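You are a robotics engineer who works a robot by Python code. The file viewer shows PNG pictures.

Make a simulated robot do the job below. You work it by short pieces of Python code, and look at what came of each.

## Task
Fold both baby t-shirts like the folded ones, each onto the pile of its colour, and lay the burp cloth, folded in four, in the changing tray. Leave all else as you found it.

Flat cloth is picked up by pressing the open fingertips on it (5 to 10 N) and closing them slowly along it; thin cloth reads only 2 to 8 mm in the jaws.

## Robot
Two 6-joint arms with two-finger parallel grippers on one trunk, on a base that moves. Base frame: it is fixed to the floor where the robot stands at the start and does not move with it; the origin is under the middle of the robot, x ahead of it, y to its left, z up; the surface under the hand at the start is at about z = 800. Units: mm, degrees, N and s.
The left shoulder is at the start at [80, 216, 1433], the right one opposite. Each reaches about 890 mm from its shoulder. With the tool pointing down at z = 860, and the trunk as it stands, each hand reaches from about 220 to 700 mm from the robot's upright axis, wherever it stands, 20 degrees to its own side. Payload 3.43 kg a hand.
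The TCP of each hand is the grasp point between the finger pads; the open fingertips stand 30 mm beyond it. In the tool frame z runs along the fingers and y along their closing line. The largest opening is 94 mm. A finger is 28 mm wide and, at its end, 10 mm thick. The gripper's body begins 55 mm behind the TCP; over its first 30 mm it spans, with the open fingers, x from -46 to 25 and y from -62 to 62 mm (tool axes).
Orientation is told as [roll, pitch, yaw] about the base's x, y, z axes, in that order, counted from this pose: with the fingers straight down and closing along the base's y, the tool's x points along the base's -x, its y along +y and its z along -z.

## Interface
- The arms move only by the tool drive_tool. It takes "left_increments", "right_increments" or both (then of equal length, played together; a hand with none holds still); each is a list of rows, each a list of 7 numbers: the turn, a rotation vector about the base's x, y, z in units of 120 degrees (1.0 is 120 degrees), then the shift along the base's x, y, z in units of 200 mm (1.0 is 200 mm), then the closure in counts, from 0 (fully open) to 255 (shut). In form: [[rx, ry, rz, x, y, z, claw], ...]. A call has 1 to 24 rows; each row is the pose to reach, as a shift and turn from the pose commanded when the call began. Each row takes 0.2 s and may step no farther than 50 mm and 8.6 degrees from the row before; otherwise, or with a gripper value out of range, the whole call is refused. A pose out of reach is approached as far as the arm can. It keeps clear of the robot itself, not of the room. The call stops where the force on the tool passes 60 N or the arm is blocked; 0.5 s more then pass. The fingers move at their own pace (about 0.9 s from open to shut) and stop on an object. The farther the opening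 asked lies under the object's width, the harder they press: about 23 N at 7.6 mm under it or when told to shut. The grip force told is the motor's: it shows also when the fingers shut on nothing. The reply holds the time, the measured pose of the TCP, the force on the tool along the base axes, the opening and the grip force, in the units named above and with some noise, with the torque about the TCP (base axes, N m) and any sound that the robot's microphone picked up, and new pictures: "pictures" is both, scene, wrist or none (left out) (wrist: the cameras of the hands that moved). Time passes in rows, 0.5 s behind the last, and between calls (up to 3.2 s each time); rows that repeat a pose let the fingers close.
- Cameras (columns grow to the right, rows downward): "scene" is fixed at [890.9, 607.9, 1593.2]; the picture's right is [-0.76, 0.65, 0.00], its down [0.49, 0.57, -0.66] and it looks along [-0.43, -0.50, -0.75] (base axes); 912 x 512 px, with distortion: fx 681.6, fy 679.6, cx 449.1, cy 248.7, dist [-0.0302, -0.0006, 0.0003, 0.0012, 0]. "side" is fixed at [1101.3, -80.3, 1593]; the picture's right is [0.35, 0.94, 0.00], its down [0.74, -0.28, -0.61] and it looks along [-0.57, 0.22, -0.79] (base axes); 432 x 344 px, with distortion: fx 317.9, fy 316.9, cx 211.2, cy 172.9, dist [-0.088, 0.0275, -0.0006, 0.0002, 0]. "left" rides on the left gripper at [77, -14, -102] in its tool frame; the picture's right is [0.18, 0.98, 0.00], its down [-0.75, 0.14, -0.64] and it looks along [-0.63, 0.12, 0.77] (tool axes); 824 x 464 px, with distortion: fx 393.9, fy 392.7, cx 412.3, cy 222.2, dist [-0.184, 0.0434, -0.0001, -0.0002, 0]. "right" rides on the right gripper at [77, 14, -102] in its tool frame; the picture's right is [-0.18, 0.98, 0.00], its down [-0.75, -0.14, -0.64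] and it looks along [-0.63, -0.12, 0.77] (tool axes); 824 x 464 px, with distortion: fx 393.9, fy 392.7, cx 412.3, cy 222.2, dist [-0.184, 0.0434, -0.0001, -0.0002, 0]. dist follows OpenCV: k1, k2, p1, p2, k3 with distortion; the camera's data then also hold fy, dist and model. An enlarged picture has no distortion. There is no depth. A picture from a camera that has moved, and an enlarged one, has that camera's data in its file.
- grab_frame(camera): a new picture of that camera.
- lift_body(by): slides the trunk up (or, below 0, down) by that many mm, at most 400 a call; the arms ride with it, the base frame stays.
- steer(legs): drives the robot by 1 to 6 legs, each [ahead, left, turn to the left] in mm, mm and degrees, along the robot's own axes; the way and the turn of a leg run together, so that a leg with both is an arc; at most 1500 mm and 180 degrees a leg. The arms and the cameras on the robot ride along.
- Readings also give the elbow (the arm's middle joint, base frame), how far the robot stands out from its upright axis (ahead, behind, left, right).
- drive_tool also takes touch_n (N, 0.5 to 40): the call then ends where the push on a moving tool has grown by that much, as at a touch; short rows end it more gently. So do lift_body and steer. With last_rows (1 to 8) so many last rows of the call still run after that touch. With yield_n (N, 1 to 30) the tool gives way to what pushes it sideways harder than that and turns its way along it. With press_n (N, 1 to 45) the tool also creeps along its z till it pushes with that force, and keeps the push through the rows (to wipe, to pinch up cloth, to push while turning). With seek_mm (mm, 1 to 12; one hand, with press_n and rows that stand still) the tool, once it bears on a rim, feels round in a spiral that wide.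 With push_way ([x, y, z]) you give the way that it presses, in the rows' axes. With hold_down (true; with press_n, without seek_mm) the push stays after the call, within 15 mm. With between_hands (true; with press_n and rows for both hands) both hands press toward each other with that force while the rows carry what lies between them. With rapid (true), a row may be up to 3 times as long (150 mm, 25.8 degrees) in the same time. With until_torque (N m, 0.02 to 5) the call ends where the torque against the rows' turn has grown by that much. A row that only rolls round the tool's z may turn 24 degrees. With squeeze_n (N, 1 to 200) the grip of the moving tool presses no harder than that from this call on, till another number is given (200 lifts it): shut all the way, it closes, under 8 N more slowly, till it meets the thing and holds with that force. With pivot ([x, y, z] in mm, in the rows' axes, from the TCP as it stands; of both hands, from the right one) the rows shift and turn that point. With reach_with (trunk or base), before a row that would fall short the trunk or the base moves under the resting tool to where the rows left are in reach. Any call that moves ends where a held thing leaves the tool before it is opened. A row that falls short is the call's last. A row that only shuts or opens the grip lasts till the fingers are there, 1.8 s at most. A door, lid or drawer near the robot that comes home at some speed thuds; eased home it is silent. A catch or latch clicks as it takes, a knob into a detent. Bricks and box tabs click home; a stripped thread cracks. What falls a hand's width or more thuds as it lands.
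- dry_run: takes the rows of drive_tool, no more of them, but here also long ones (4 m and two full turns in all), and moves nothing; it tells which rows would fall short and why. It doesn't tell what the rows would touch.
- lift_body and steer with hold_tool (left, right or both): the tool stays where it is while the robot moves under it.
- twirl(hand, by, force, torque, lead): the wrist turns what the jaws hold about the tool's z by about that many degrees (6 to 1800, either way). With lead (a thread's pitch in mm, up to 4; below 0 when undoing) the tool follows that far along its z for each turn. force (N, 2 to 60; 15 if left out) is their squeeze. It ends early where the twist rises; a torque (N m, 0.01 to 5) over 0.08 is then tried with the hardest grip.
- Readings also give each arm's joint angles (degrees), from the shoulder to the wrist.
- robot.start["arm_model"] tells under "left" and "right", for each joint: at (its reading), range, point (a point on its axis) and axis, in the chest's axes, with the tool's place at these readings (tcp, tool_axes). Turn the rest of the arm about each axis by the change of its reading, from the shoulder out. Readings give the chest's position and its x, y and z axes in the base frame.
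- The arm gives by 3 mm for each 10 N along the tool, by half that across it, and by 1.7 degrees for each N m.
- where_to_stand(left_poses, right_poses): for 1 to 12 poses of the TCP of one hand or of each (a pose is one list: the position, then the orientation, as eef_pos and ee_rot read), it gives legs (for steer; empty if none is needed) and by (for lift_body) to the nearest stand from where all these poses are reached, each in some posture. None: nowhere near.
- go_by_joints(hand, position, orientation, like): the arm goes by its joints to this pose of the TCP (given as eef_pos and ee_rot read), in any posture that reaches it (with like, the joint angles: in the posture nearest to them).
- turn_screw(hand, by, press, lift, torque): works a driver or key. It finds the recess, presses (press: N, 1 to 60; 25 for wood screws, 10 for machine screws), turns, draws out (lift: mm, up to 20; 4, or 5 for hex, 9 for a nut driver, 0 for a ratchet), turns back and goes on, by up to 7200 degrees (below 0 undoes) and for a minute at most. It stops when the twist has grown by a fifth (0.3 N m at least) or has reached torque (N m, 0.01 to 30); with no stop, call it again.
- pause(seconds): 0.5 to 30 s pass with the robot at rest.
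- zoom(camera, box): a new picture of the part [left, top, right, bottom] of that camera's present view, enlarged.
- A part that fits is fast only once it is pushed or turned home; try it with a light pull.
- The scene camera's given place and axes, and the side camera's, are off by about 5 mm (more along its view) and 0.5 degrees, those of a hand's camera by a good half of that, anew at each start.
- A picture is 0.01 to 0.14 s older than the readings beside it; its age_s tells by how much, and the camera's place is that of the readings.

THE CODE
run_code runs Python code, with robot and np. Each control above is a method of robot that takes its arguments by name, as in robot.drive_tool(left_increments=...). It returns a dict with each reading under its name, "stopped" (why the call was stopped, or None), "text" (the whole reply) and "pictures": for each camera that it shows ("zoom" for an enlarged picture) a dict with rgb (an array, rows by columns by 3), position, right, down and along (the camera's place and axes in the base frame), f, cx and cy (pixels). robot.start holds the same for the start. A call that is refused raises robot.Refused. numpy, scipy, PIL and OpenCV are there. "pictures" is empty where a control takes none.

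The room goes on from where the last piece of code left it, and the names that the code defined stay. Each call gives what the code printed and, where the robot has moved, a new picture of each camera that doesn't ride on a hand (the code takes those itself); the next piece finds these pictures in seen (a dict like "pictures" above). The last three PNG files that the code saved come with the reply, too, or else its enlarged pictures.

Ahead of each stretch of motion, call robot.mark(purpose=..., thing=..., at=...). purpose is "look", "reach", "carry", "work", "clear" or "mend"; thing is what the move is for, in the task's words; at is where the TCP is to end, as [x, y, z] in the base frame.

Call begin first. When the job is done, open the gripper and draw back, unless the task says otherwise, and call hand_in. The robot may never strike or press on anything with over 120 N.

Request:
begin()

```text
The code runs in /workdir/runs/start0.
time_s: 0.0
left_eef_pos: [261.4, 288.4, 978.1]
left_ee_rot: [0.0, 0.0, 0.0]
left_ft_force: [0.8, -0.4, 0.4]
left_ft_torque: [-0.02, -0.01, 0.02]
left_gripper_width: 93.9
left_gripper_force: 0.1
left_joint angles: [21.7, -23.1, 0.0, 137.6, 0.0, -114.5, -21.7]
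left_elbow: [-21.1, 178.6, 1086.0]
right_eef_pos: [530.8, 51.6, 975.6]
right_ee_rot: [0.0, 0.0, 0.0]
right_ft_force: [1.1, 0.6, -0.1]
right_ft_torque: [0.0, 0.0, -0.03]
right_gripper_width: 93.9
right_gripper_force: 0.1
right_joint angles: [-30.7, 28.9, 0.0, 76.2, 0.0, -105.1, 30.7]
right_elbow: [256.1, -111.5, 1131.1]
trunk travel left (down, up): [-764.0, 76.0]
robot x, y, heading: [-0.4, -2.0, -0.3]
stands out: [582.0, 332.0, 350.0, 311.0]
chest position: [0.6, 1.2, 1432.5]
chest axes: [[1.0, 0.0, -0.0002], [0.0, 1.0, -0.0001], [0.0002, 0.0001, 1.0]]
at 0 s; pictures: scene, side
```

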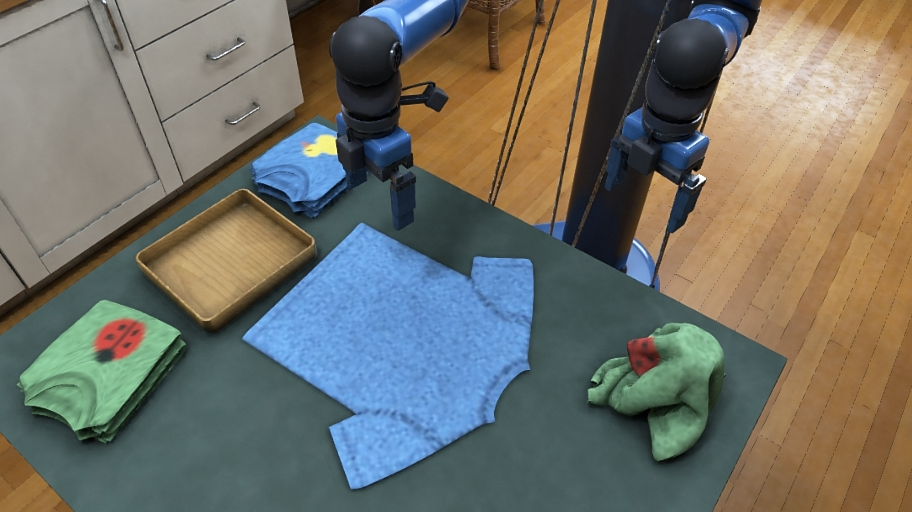

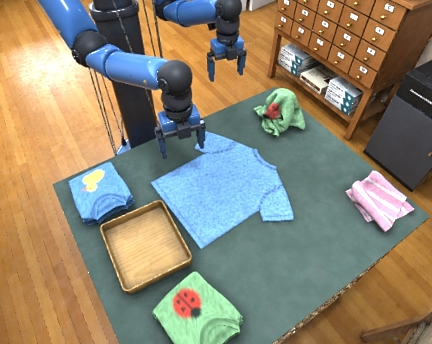

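```python
import numpy as np, cv2
from PIL import Image
print(robot.start.keys())
for k,v in robot.start['pictures'].items():
    print(k,{a:(b if a!='rgb' else b.shape) for a,b in v.items()})
print(robot.start['arm_model'])
z=robot.zoom(camera='scene',box=[0,270,240,460]); Image.fromarray(z['pictures']['zoom']['rgb']).save('a.png')
z=robot.zoom(camera='scene',box=[220,100,400,230]); Image.fromarray(z['pictures']['zoom']['rgb']).save('b.png')
z=robot.zoom(camera='scene',box=[560,300,780,480]); Image.fromarray(z['pictures']['zoom']['rgb']).save('c.png')
print({a:(b if a!='rgb' else b.shape) for a,b in z['pictures']['zoom'].items()})
```

```text
dict_keys(['stopped', 'text', 'time_s', 'left_eef_pos', 'left_ee_rot', 'left_ft_force', 'left_ft_torque', 'left_gripper_width', 'left_gripper_force', 'left_joint angles', 'left_elbow', 'right_eef_pos', 'right_ee_rot', 'right_ft_force', 'right_ft_torque', 'right_gripper_width', 'right_gripper_force', 'right_joint angles', 'right_elbow', 'trunk travel left (down, up)', 'robot x, y, heading', 'stands out', 'chest position', 'chest axes', 'pictures', 'arm_model'])
scene {'position': array([ 890.9,  607.9, 1593.2]), 'right': array([-0.7581,  0.6522,  0.    ]), 'down': array([ 0.4871,  0.5663, -0.6649]), 'along': array([-0.4336, -0.504 , -0.747 ]), 'f': 681.6, 'cx': 449.1, 'cy': 248.7, 'fy': 679.6, 'dist': array([-0.0302, -0.0006,  0.0003,  0.0012,  0.    ]), 'model': 'radial', 'age_s': 0.09, 'rgb': (512, 912, 3)}
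right {'position': array([ 452.3,   65.9, 1075.1]), 'right': array([0.1845, 0.9828, 0.    ]), 'down': array([ 0.7541, -0.1415,  0.6413]), 'along': array([ 0.6303, -0.1183, -0.7673]), 'f': 393.9, 'cx': 412.3, 'cy': 222.2, 'fy': 392.7, 'dist': array([-1.84e-01,  4.34e-02, -1.00e-04, -2.00e-04,  0.00e+00]), 'model': 'radial', 'age_s': 0.032, 'rgb': (464, 824, 3)}
left {'position': array([ 183.6,  273.5, 1078.8]), 'right': array([-1.835e-01,  9.830e-01, -1.000e-04]), 'down': array([0.7534, 0.1407, 0.6422]), 'along': array([ 0.6314,  0.1177, -0.7665]), 'f': 393.9, 'cx': 412.3, 'cy': 222.2, 'fy': 392.7, 'dist': array([-1.84e-01,  4.34e-02, -1.00e-04, -2.00e-04,  0.00e+00]), 'model': 'radial', 'age_s': 0.027, 'rgb': (464, 824, 3)}
side {'position': array([1101.3,  -80.3, 1593. ]), 'right': array([0.3536, 0.9354, 0.    ]), 'down': array([ 0.7411, -0.2801, -0.6101]), 'along': array([-0.5707,  0.2157, -0.7923]), 'f': 317.9, 'cx': 211.2, 'cy': 172.9, 'fy': 316.9, 'dist': array([-0.088 ,  0.0275, -0.0006,  0.0002,  0.    ]), 'model': 'radial', 'age_s': 0.089, 'rgb': (344, 432, 3)}
{'left': {'at': [21.69, -23.06, 0.0, 137.58, 0.01, -114.5, -21.68], 'range': [[-107.0, 107.0], [-66.0, 124.0], [0.0, 0.0], [2.0, 147.0], [-164.0, 164.0], [-115.0, 115.0], [-172.0, 172.0]], 'point': [[79.8, 215.5, 102.1], [79.8, 215.5, 0.2], [40.2, 199.8, -99.8], [-20.4, 175.7, -347.8], [79.7, 215.5, -339.2], [262.3, 288.1, -249.6], [262.3, 288.1, -319.6]], 'axis': [[-0.0002, -0.0001, 1.0], [0.3695, -0.9292, 0.0], [0.0, 0.0, 0.0], [0.3695, -0.9292, 0.0], [-0.8453, -0.3362, -0.4152], [0.3695, -0.9292, 0.0002], [-0.0005, 0.0, 1.0]], 'slides': [False, False, False, False, False, False, False], 'tcp': [262.4, 288.1, -454.6], 'tool_axes': [[-1.0, -0.0001, -0.0005], [-0.0001, 1.0, 0.0], [0.0005, 0.0, -1.0]]}, 'right':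 {'at': [-30.75, 28.85, 0.0, 76.25, 0.0, -105.1, 30.75], 'range': [[-107.0, 107.0], [-66.0, 124.0], [0.0, 0.0], [2.0, 147.0], [-164.0, 164.0], [-115.0, 115.0], [-172.0, 172.0]], 'point': [[79.8, -215.7, 102.1], [79.8, -215.7, 0.2], [124.9, -188.9, -95.0], [258.0, -109.7, -299.4], [350.6, -54.6, -308.6], [529.8, 52.0, -252.3], [529.8, 52.0, -322.3]], 'axis': [[0.0002, 0.0001, -1.0], [0.5112, -0.8594, 0.0], [0.0, 0.0, 0.0], [0.5112, -0.8594, 0.0], [0.8297, 0.4936, 0.2607], [0.5112, -0.8594, 0.0001], [0.0002, 0.0, -1.0]], 'slides': [False, False, False, False, False, False, False], 'tcp': [529.8, 52.0, -457.3], 'tool_axes': [[-1.0, 0.0001, -0.0002], [0.0001, 1.0, 0.0], [0.0002, 0.0, -1.0]]}}
{'position': array([ 890.9,  607.9, 1593.2]), 'right': array([-0.7581,  0.6522,  0.    ]), 'down': array([ 0.4871,  0.5663, -0.6649]), 'along': array([-0.4336, -0.504 , -0.747 ]), 'f': 1916.9, 'cx': -169.5, 'cy': -144.8, 'age_s': 0.09, 'rgb': (514, 912, 3)}
at 0 s; pictures: a.png, b.png, c.png
```

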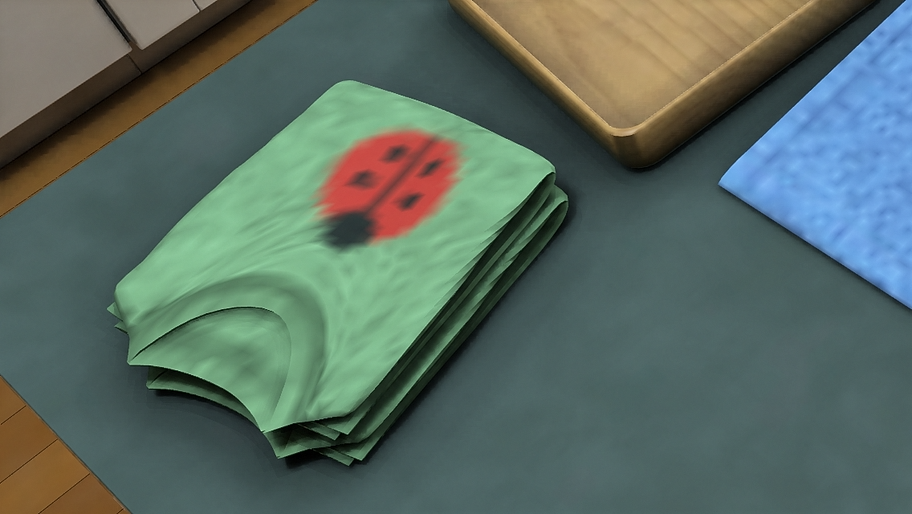

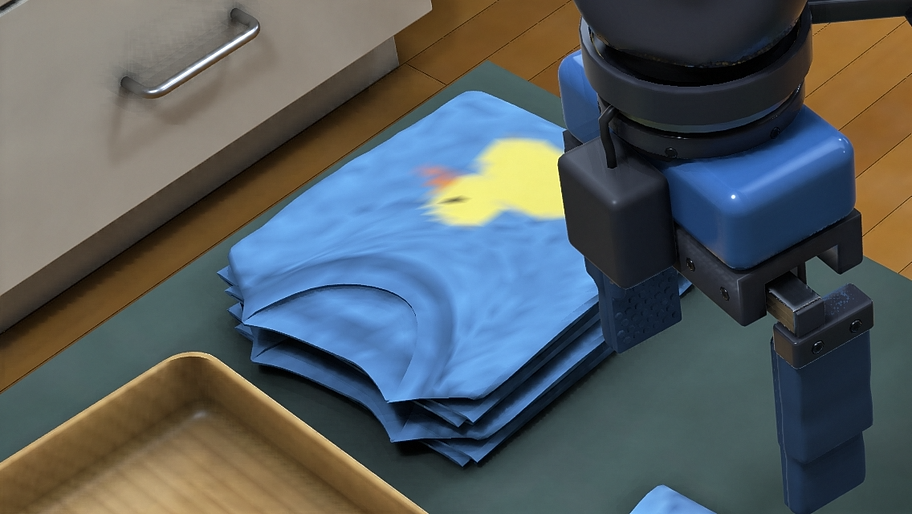

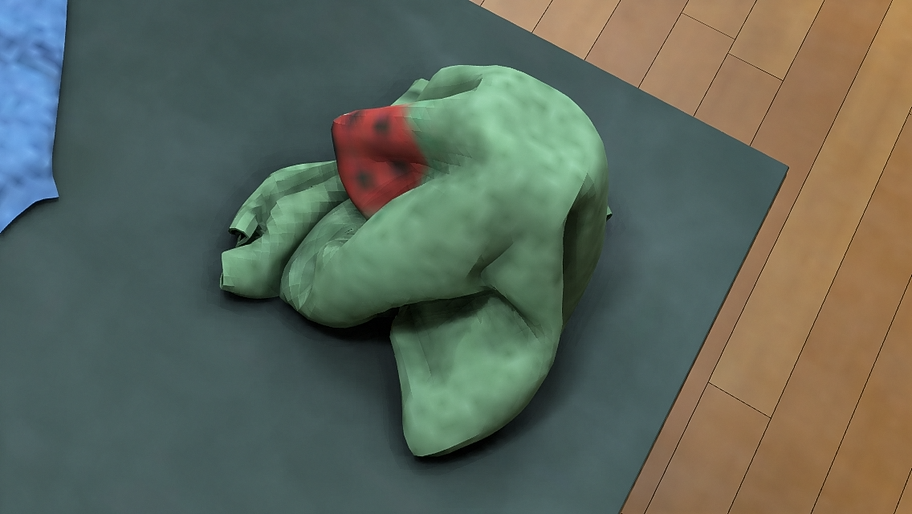

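```python
def cam_K(p):
    return np.array([[p['f'],0,p['cx']],[0,p.get('fy',p['f']),p['cy']],[0,0,1.]])
def cam_R(p):
    return np.array([p['right'],p['down'],p['along']],float)
def cam_d(p):
    return np.array(p.get('dist',np.zeros(5)),float)
def proj(p,P):
    P=np.atleast_2d(np.array(P,float))
    X=(P-np.array(p['position']))@cam_R(p).T
    x=X[:,0]/X[:,2]; y=X[:,1]/X[:,2]
    k1,k2,p1,p2,k3=cam_d(p)
    r2=x*x+y*y
    g=1+k1*r2+k2*r2*r2+k3*r2**3
    xd=x*g+2*p1*x*y+p2*(r2+2*x*x); yd=y*g+p1*(r2+2*y*y)+2*p2*x*y
    K=cam_K(p)
    uv=np.stack([K[0,0]*xd+K[0,2],K[1,1]*yd+K[1,2]],1)
    uv[(X[:,2]<=1)|(r2>3.0)]=-1e4
    return uv
def ray(p,u,v):
    n=cv2.undistortPointsIter(np.array([[[u,v]]],float),cam_K(p),cam_d(p),None,None,(cv2.TERM_CRITERIA_COUNT|cv2.TERM_CRITERIA_EPS,100,1e-9))[0,0]
    d=cam_R(p).T@np.array([n[0],n[1],1.]); return np.array(p['position'],float),d/np.linalg.norm(d)
def onz(p,u,v,z=800):
    o,d=ray(p,u,v); return o+d*(z-o[2])/d[2]
def tri(obs):
    A=np.zeros((3,3)); b=np.zeros(3); rs=[ray(*o) for o in obs]
    for o,d in rs:
        M=np.eye(3)-np.outer(d,d); A+=M; b+=M@o
    X=np.linalg.solve(A,b)
    return X,[float(np.linalg.norm(np.cross(X-o,d))) for o,d in rs]
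def ortho(p,z=800,xr=(180,1080),yr=(-480,720),s=1.0,grid=100):
    # picture: up = +x, left = +y (robot's view)
    xs=np.arange(xr[1],xr[0],-1/s); ys=np.arange(yr[1],yr[0],-1/s)
    X,Y=np.meshgrid(xs,ys,indexing='ij')
    uv=proj(p,np.stack([X.ravel(),Y.ravel(),np.full(X.size,z)],1)).astype(np.float32)
    im=cv2.remap(p['rgb'],uv[:,0].reshape(X.shape),uv[:,1].reshape(X.shape),cv2.INTER_CUBIC)
    im=np.ascontiguousarray(im)
    if grid:
        ov=im.copy()
        for x in np.arange(np.ceil(xr[0]/grid)*grid,xr[1]+1,grid):
            r=int(round((xr[1]-x)*s)); cv2.line(ov,(0,r),(im.shape[1],r),(255,255,255),1)
        for y in np.arange(np.ceil(yr[0]/grid)*grid,yr[1]+1,grid):
            c=int(round((yr[1]-y)*s)); cv2.line(ov,(c,0),(c,im.shape[0]),(255,255,255),1)
        im=cv2.addWeighted(ov,0.3,im,0.7,0)
        for x in np.arange(np.ceil(xr[0]/grid)*grid,xr[1]+1,grid):
            r=int(round((xr[1]-x)*s)); cv2.putText(im,str(int(x)),(2,r-2),0,0.4,(255,255,0),1)
        for y in np.arange(np.ceil(yr[0]/grid)*grid,yr[1]+1,grid):
            c=int(round((yr[1]-y)*s)); cv2.putText(im,str(int(y)),(c+2,12),0,0.4,(255,255,0),1)
    return im
def save(im,n): Image.fromarray(im).save(n)
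S0=robot.start['pictures']
save(ortho(S0['scene']),'a.png')
zs=robot.zoom(camera='side',box=[0,0,432,344])['pictures']['zoom']; print(zs['rgb'].shape)
save(ortho(zs),'b.png')
save(np.vstack([S0['left']['rgb'],S0['right']['rgb']]),'c.png')
```

```text
(343, 432, 3)
at 0 s; pictures: a.png, b.png, c.png
```

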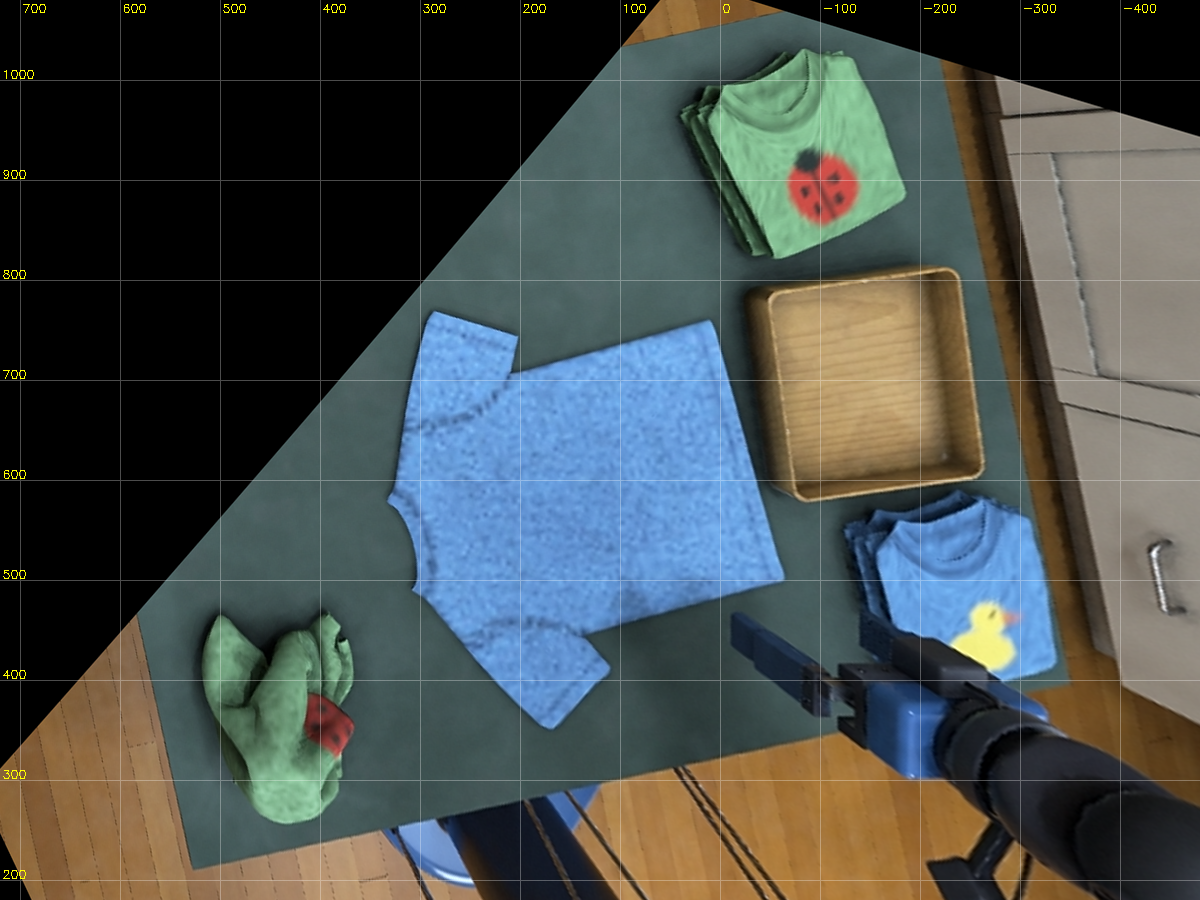

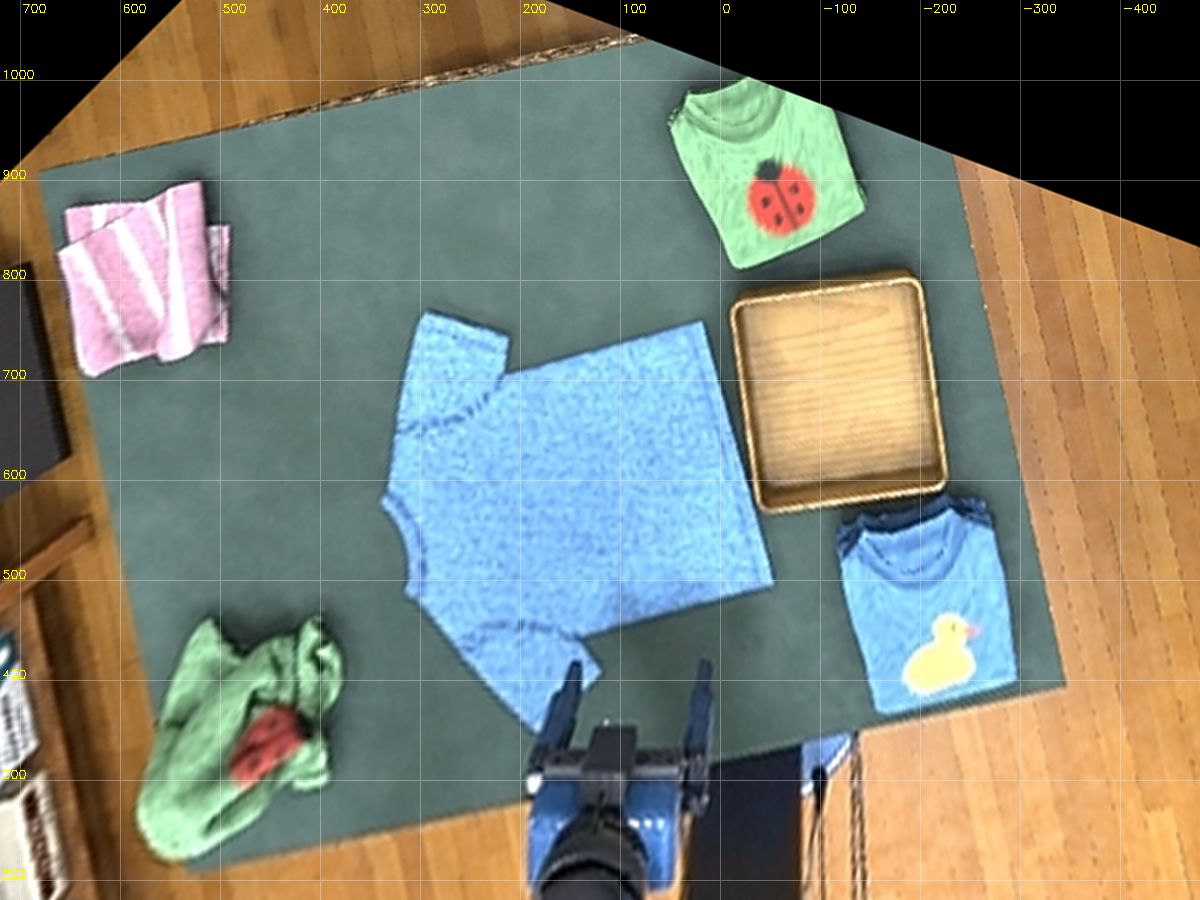

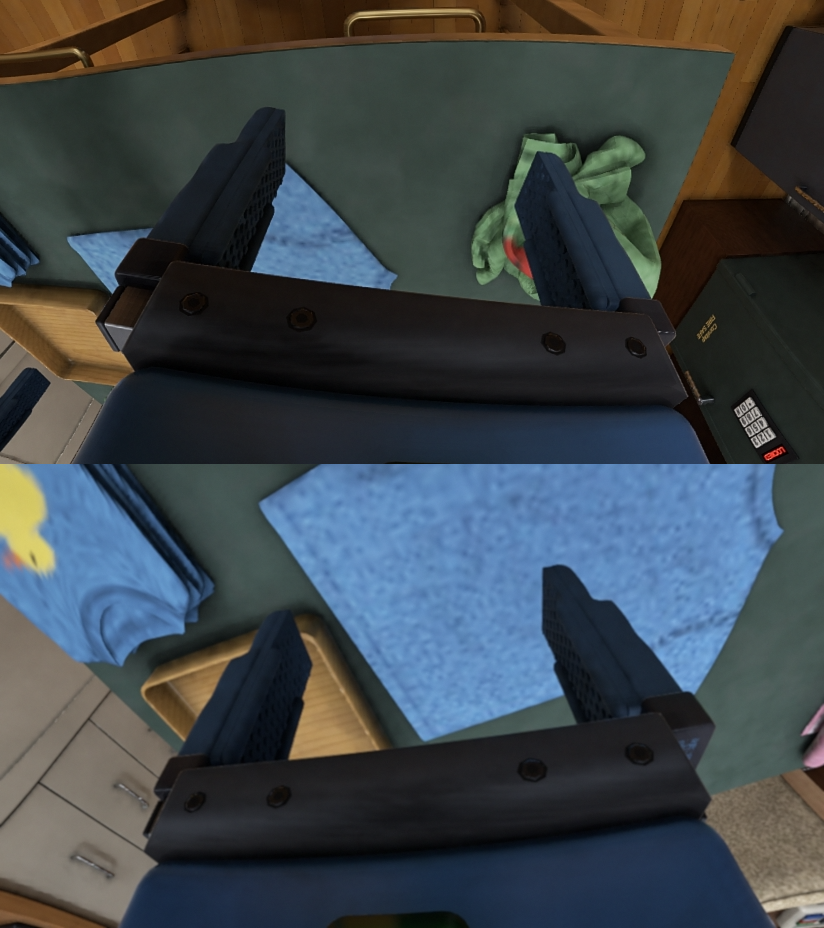

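```python
def Z(cam,box): return robot.zoom(camera=cam,box=box)['pictures']['zoom']
def up(im,f): return cv2.resize(im,None,fx=f,fy=f,interpolation=cv2.INTER_CUBIC)
z1=Z('side',[338,163,422,237]); z2=Z('side',[240,78,324,145]); z3=Z('side',[60,155,144,232]); z4=Z('side',[145,265,255,344])
print([z['rgb'].shape for z in (z1,z2,z3,z4)])
save(up(z1['rgb'],2),'a.png'); save(up(z2['rgb'],2),'b.png'); 
save(np.hstack([up(z3['rgb'],1.4)[:470],up(z4['rgb'],1.4)[:470]]),'c.png')
```

```text
[(343, 432, 3), (343, 432, 3), (343, 432, 3), (343, 432, 3)]
at 0 s; pictures: a.png, b.png, c.png
```

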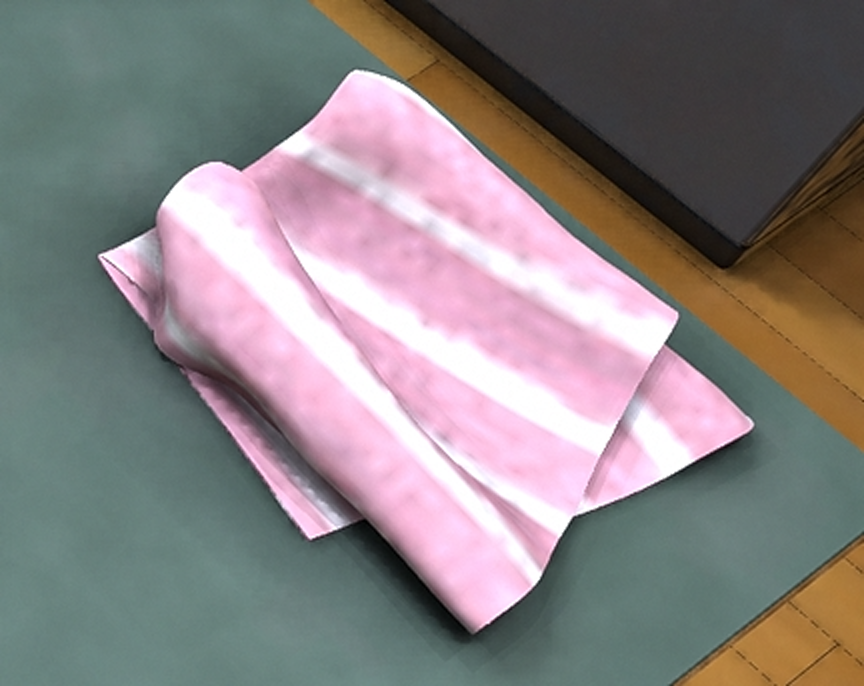

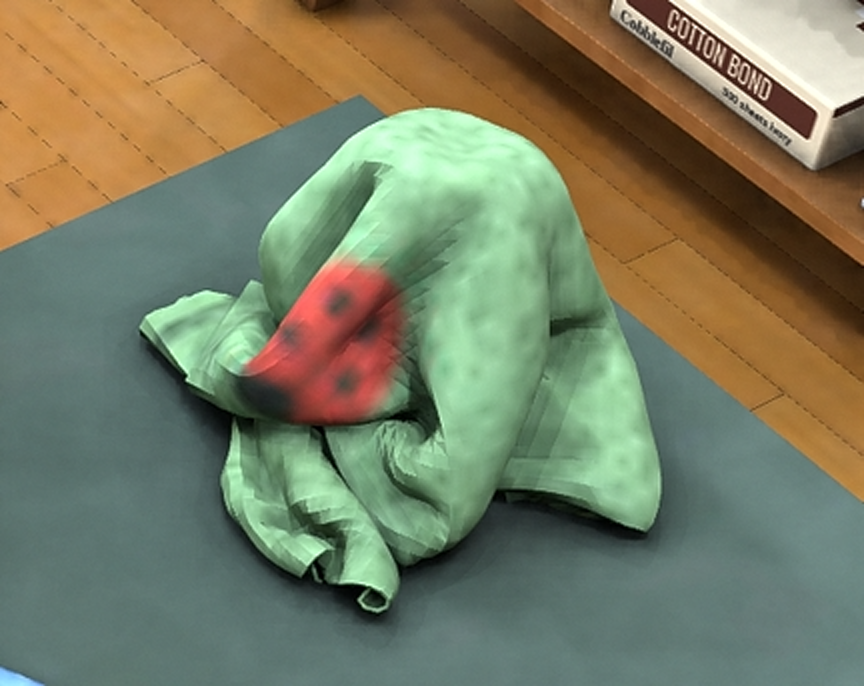

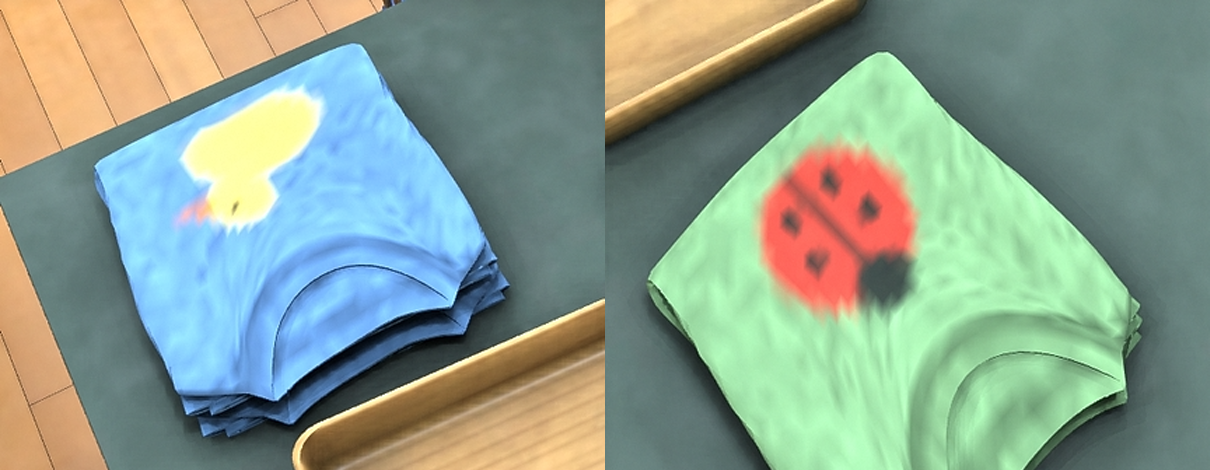

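```python
z1=Z('scene',[420,0,780,300]); z2=Z('side',[40,0,260,175])
save(z1['rgb'],'a.png'); save(up(z2['rgb'],2),'b.png')
z3=Z('left',[0,0,824,200]); save(z3['rgb'],'c.png')
print({k:v for k,v in z1.items() if k!='rgb'})
print({k:v for k,v in z2.items() if k!='rgb'})
for z in (0,200,300,800,1000,1200):
    print(z, proj(S0['scene'],[0,0,z]).round(0), proj(S0['side'],[0,0,z]).round(0))
```

```text
{'position': array([ 890.9,  607.9, 1593.2]), 'right': array([-0.7581,  0.6522,  0.    ]), 'down': array([ 0.4871,  0.5663, -0.6649]), 'along': array([-0.4336, -0.504 , -0.747 ]), 'f': 1152.4, 'cx': 198.2, 'cy': 426.3, 'age_s': 0.09}
{'position': array([1101.3,  -80.3, 1593. ]), 'right': array([0.3536, 0.9354, 0.    ]), 'down': array([ 0.7411, -0.2801, -0.6101]), 'along': array([-0.5707,  0.2157, -0.7923]), 'f': 593.7, 'cx': 336.5, 'cy': 338.7, 'age_s': 0.089}
0 [[550. 350.]] [[159. 195.]]
200 [[559. 307.]] [[154. 175.]]
300 [[564. 282.]] [[152. 163.]]
800 [[597. 116.]] [[134.  86.]]
1000 [[616.  20.]] [[124.  40.]]
1200 [[ 640. -104.]] [[111. -18.]]
at 0 s; pictures: a.png, b.png, c.png
```

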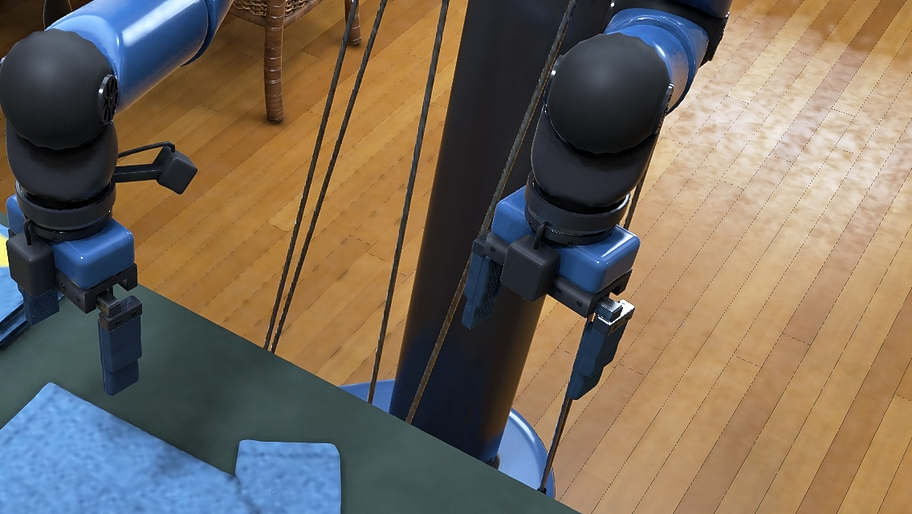

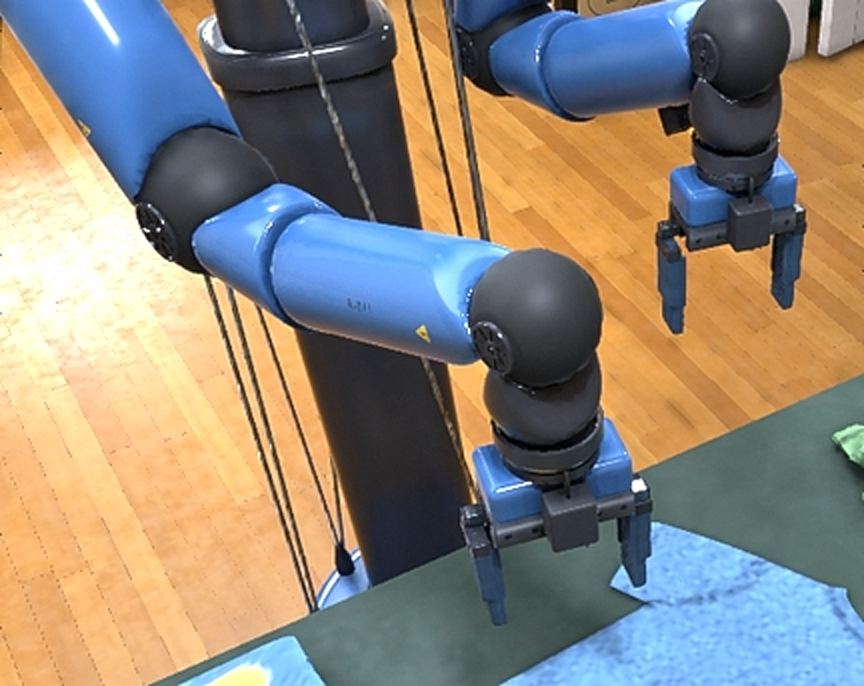

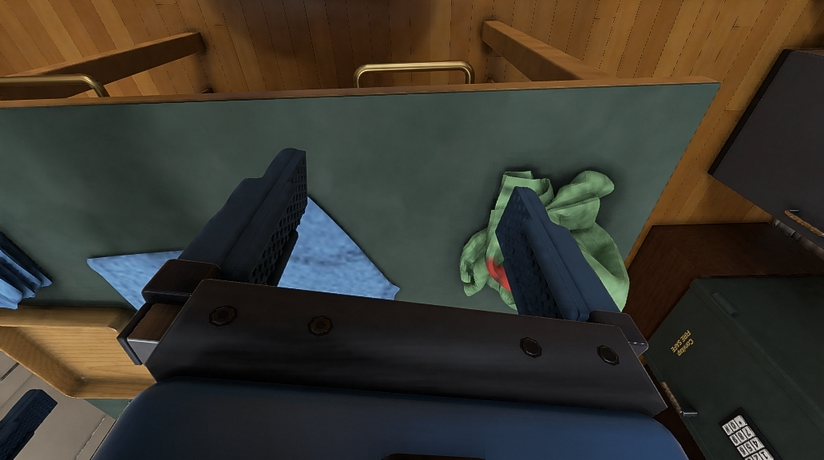

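```python
def zoom_ortho(cam,xr,yr,z=803,s=2.0,grid=50,base=None):
    p=base if base is not None else robot.grab_frame(camera=cam)['pictures'][cam]
    c=np.array([[x,y,z] for x in xr for y in yr]); uv=proj(p,c)
    H,W=p['rgb'].shape[:2]
    l,t=np.clip(uv.min(0)-4,0,[W,H]); r,b=np.clip(uv.max(0)+4,0,[W,H])
    zz=Z(cam,[int(l),int(t),int(r),int(b)])
    return ortho(zz,z=z,xr=xr,yr=yr,s=s,grid=grid),zz
a,za=zoom_ortho('scene',(330,800),(-100,370))
b,zb=zoom_ortho('side',(330,800),(-100,370))
c=ortho(robot.grab_frame(camera='right')['pictures']['right'],z=803,xr=(330,800),yr=(-100,370),s=2,grid=50)
save(a,'a.png');save(b,'b.png');save(c,'c.png')
```

```text
at 0 s; pictures: a.png, b.png, c.png
```

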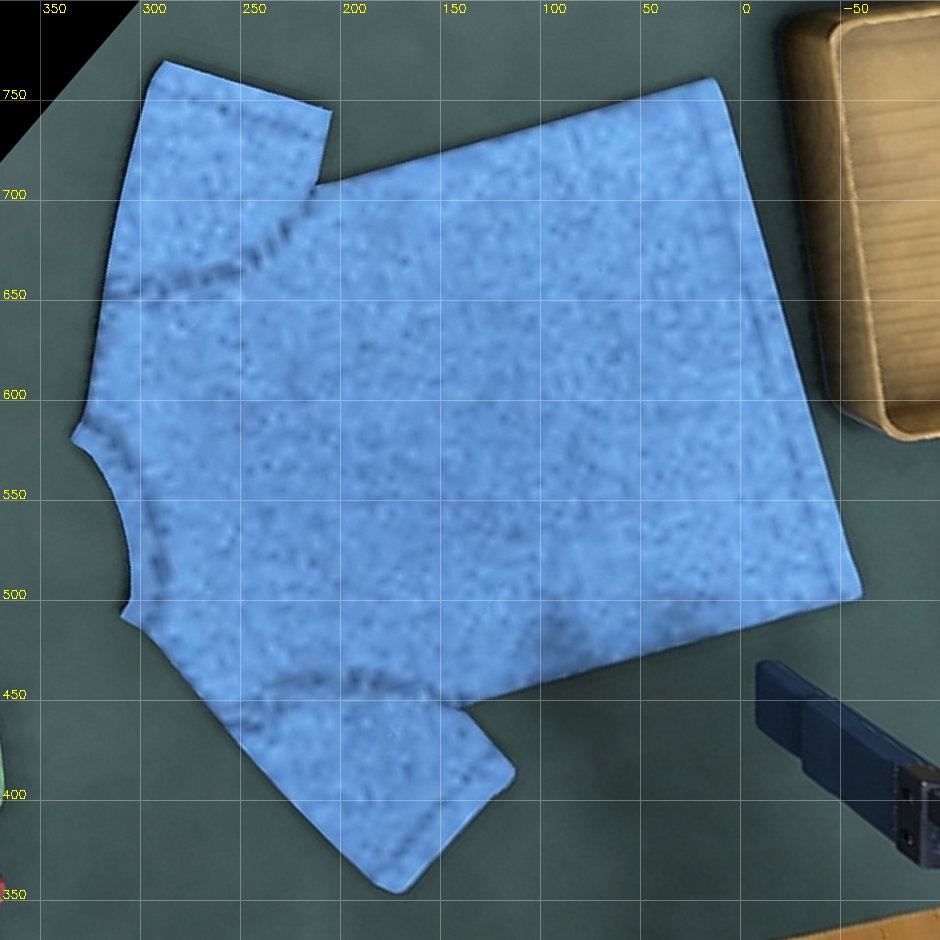

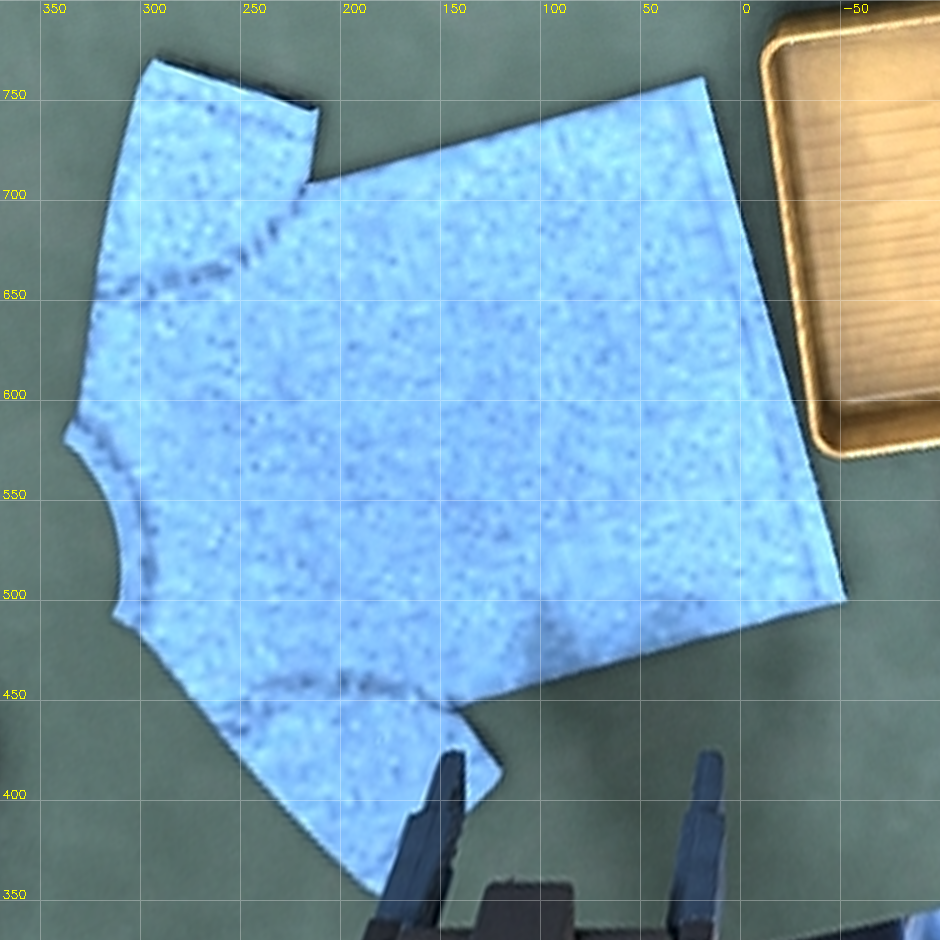

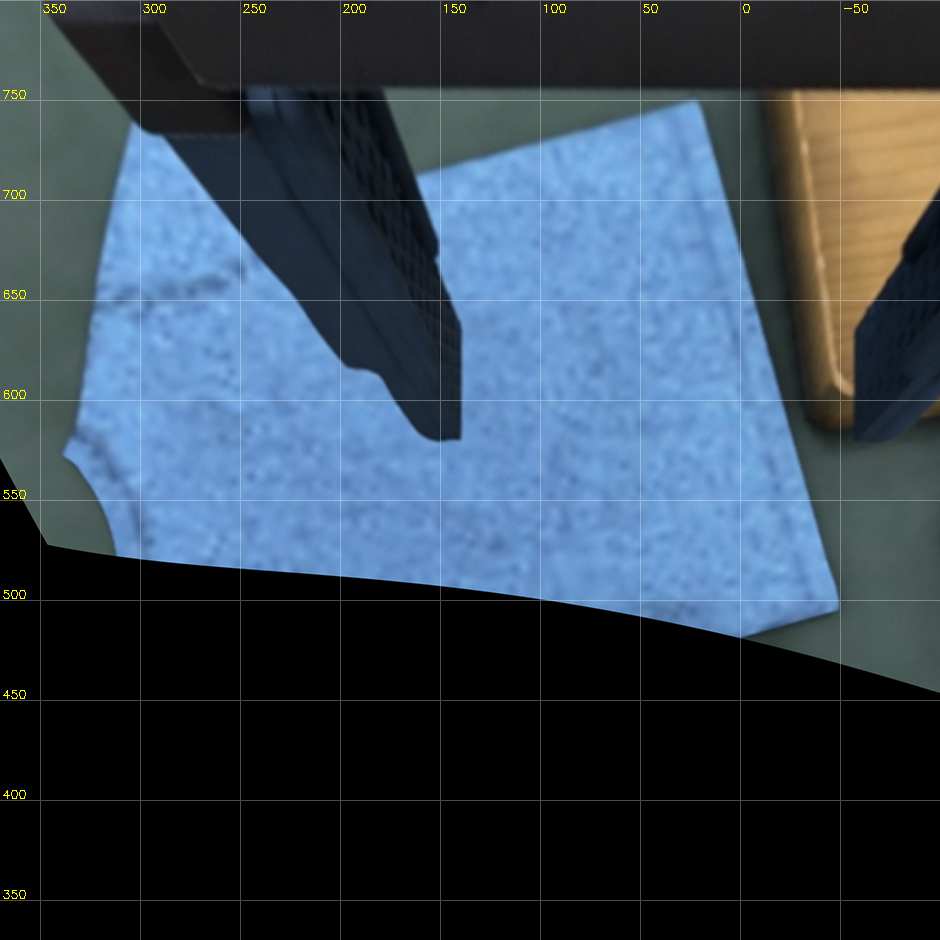

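```python
from scipy.spatial.transform import Rotation as Rot
R0=np.diag([-1.,1,-1])
def tool_R(rpy): return Rot.from_euler('xyz',rpy,degrees=True).as_matrix()@R0
def tips(pos,rpy,w):
    R=tool_R(rpy); out=[]
    for s in (-1,1):
        for (x,y) in ((-14,0),(14,0),(14,10),(-14,10)):
            out.append(np.array(pos)+R@np.array([x,s*(w/2+y),30]))
    return np.array(out)
def draw_pts(im,p,P,f=1,col=(255,0,0),closed=4):
    uv=proj(p,P)
    uv=(uv+0.5)*f-0.5
    for i in range(0,len(uv),closed):
        cv2.polylines(im,[np.round(uv[i:i+closed]*16).astype(np.int32)],True,col,1,cv2.LINE_AA,4)
    return im
def bright(im,g=0.6): return (255*(im/255.)**g).astype(np.uint8)
st=robot.start
TR=tips(st['right_eef_pos'],st['right_ee_rot'],93.9); TL=tips(st['left_eef_pos'],st['left_ee_rot'],93.9)
zA=Z('scene',[300,150,452,236]); zB=Z('scene',[570,155,722,241]); zC=Z('side',[145,110,217,167]); zD=Z('side',[192,40,264,97])
save(draw_pts(bright(zA['rgb']),zA,TR),'a.png'); save(draw_pts(bright(zB['rgb']),zB,TL),'b.png')
save(np.hstack([draw_pts(up(bright(zC['rgb']),2),zC,TR,2),draw_pts(up(bright(zD['rgb']),2),zD,TL,2)]),'c.png')
```

```text
at 0 s; pictures: a.png, b.png, c.png
```

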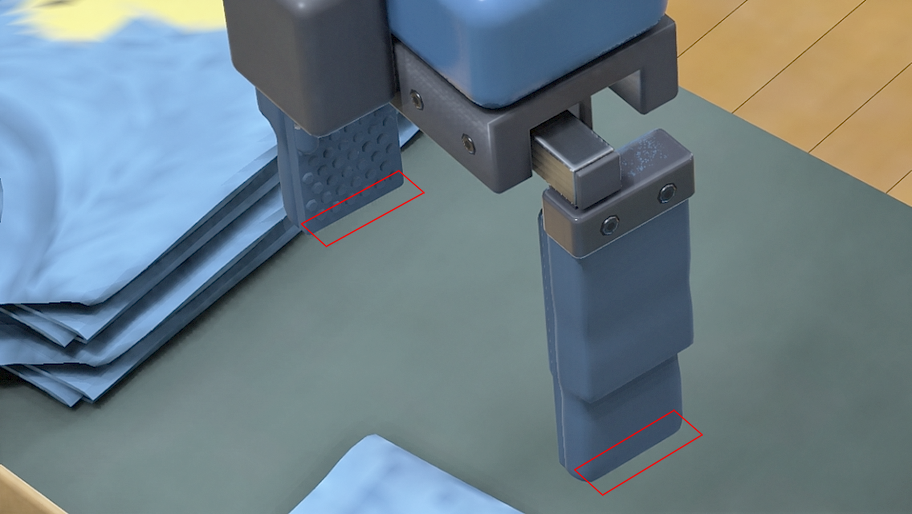

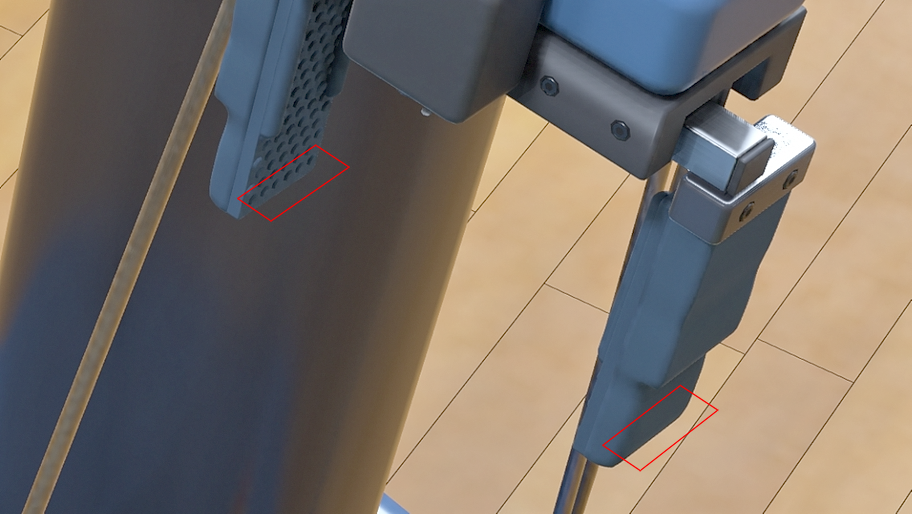

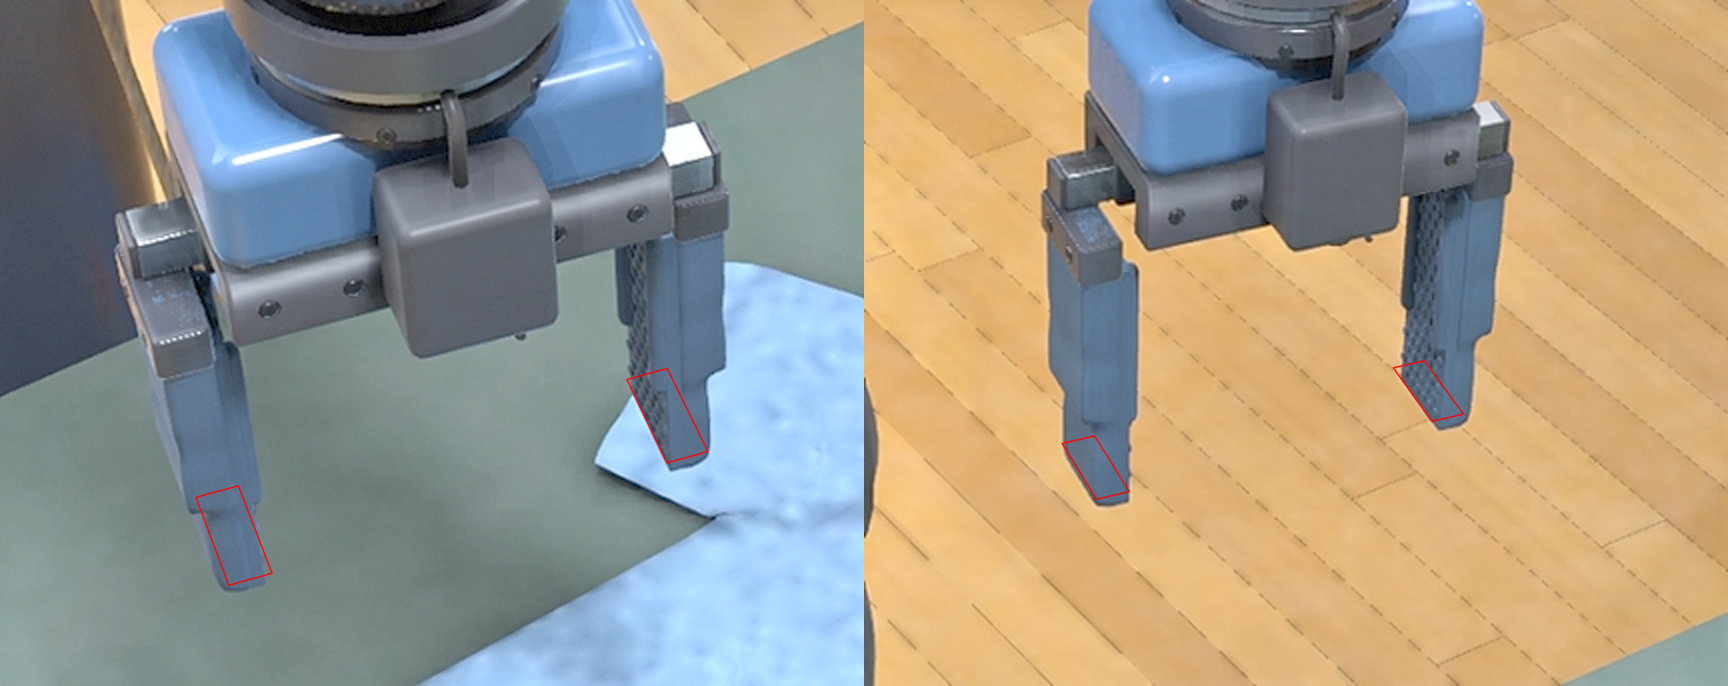

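```python
from scipy.optimize import least_squares
def adj(p,c):
    q=dict(p); R=Rot.from_rotvec(np.radians(c[3:])).as_matrix()
    q['position']=np.array(p['position'],float)+c[:3]
    for k in ('right','down','along'): q[k]=R@np.array(p[k],float)
    return q
known=[] # (cam,pic,P,uv,sig)
for pic,T,offs,f,cam in ((zA,TR,[(-17,-10),(-18,-10)],1,'scene'),(zB,TL,[(-31,-3),(-29,-2)],1,'scene'),(zC,TR,[(-5,8),(2,8)],2,'side'),(zD,TL,[(0,8),(4,9)],2,'side')):
    for i in (0,1):
        P=T[4*i:4*i+4].mean(0); known.append((cam,pic,P,proj(pic,P)[0]+np.array(offs[i])/f,4 if cam=='scene' else 2.5))
def o2w(c,r): return np.array([800-r/2,370-c/2,803])
sc={'hf':(714,77),'hn':(862,596),'cf':(71,438),'cn':(121,616),'sft':(164,61),'sfb':(333,111),'af':(316,185),'snb':(516,773)}
sd={'hf':(704,76),'hn':(847,601),'cf':(63,438),'cn':(113,616),'sft':(153,59),'sfb':(319,110),'af':(309,183),'snb':(503,773)}
rw={'hf':(697,99),'hn':(840,609),'cf':(62,455)}
names=list(sc)+['tnl','tnr']
obs=[]
for cam,d in (('scene',sc),('side',sd),('right',rw)):
    for k,v in d.items(): obs.append((cam,k,proj(S0[cam],o2w(*v))[0],{'scene':0.8,'side':0.5,'right':1.5}[cam]))
obs+= [('scene','tnl',np.array([787,358.]),1),('scene','tnr',np.array([317,117.]),1),('side','tnr',np.array([53,185.5]),1),('side','tnl',np.array([275,88.5]),1)]
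X0=np.array([o2w(*sc[k])[:2] for k in sc]+[[210,527],[395,-348]])
def res(v):
    C={'scene':v[0:6],'side':v[6:12],'right':v[12:18]}; zt=v[18]; X=v[19:].reshape(-1,2); r=[]
    for cam,pic,P,uv,s in known: r+=list((proj(adj(pic,C[cam]),P)[0]-uv)/s)
    for cam,k,uv,s in obs:
        i=names.index(k); P=[*X[i],zt+(0 if k[0]=='t' else 5)]
        r+=list((proj(adj(S0[cam],C[cam]),P)[0]-uv)/s)
    for cam,sp,sr in (('scene',5,.4),('side',5,.4),('right',2.5,.3)): r+=list(C[cam][:3]/sp)+list(C[cam][3:]/sr)
    r.append((zt-800)/8)
    return np.array(r)
sol=least_squares(res,np.r_[np.zeros(18),800,X0.ravel()])
v=sol.x; print(v[:18].reshape(3,6).round(2),v[18],np.abs(sol.fun).max(),sol.cost)
for n,x in zip(names,v[19:].reshape(-1,2)): print(n,x.round(1))
CAL={'scene':v[0:6].copy(),'side':v[6:12].copy()}
def G(cam):
    p=robot.grab_frame(camera=cam)['pictures'][cam]
    return adj(p,CAL[cam]) if cam in CAL else p
def Z(cam,box):
    p=robot.zoom(camera=cam,box=[int(b) for b in box])['pictures']['zoom']
    return adj(p,CAL[cam]) if cam in CAL else p
def zoom_ortho(cam,xr,yr,z=805,s=2.0,grid=50):
    p=G(cam)
    c=np.array([[x,y,z] for x in xr for y in yr]); uv=proj(p,c)
    H,W=p['rgb'].shape[:2]
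    l,t=np.clip(uv.min(0)-4,0,[W,H]); r,b=np.clip(uv.max(0)+4,0,[W,H])
    zz=Z(cam,[l,t,r,b])
    return ortho(zz,z=z,xr=xr,yr=yr,s=s,grid=grid),zz
a,_=zoom_ortho('scene',(340,620),(-350,-70),z=840); b,_=zoom_ortho('side',(340,620),(-350,-70),z=840); save(np.hstack([a,b]),'a.png')
a,_=zoom_ortho('scene',(770,1050),(-190,90),z=840); b,_=zoom_ortho('side',(770,1050),(-190,90),z=840); save(np.hstack([a,b]),'b.png')
a,_=zoom_ortho('scene',(550,830),(-270,10),z=840); b,_=zoom_ortho('side',(550,830),(-270,10),z=840); save(np.hstack([a,b]),'c.png')
```

```text
[[ 1.62  3.74  1.84  0.23  0.24  0.  ]
 [-0.74 -0.39 -1.67  0.19  0.11  0.09]
 [ 2.41 -1.02  2.68 -0.07 -0.29 -0.04]] 798.1636444721242 1.3968538430107031 9.06141115551933
hf [759.8  19.7]
hn [499.6 -53. ]
cf [578.1 340.6]
cn [489.1 315.4]
sft [767.7 294.8]
sfb [742.7 210.8]
af [705.6 218. ]
snb [411.1 118.6]
tnl [204.2 533.5]
tnr [ 398.8 -340.5]
at 0 s; pictures: a.png, b.png, c.png
```

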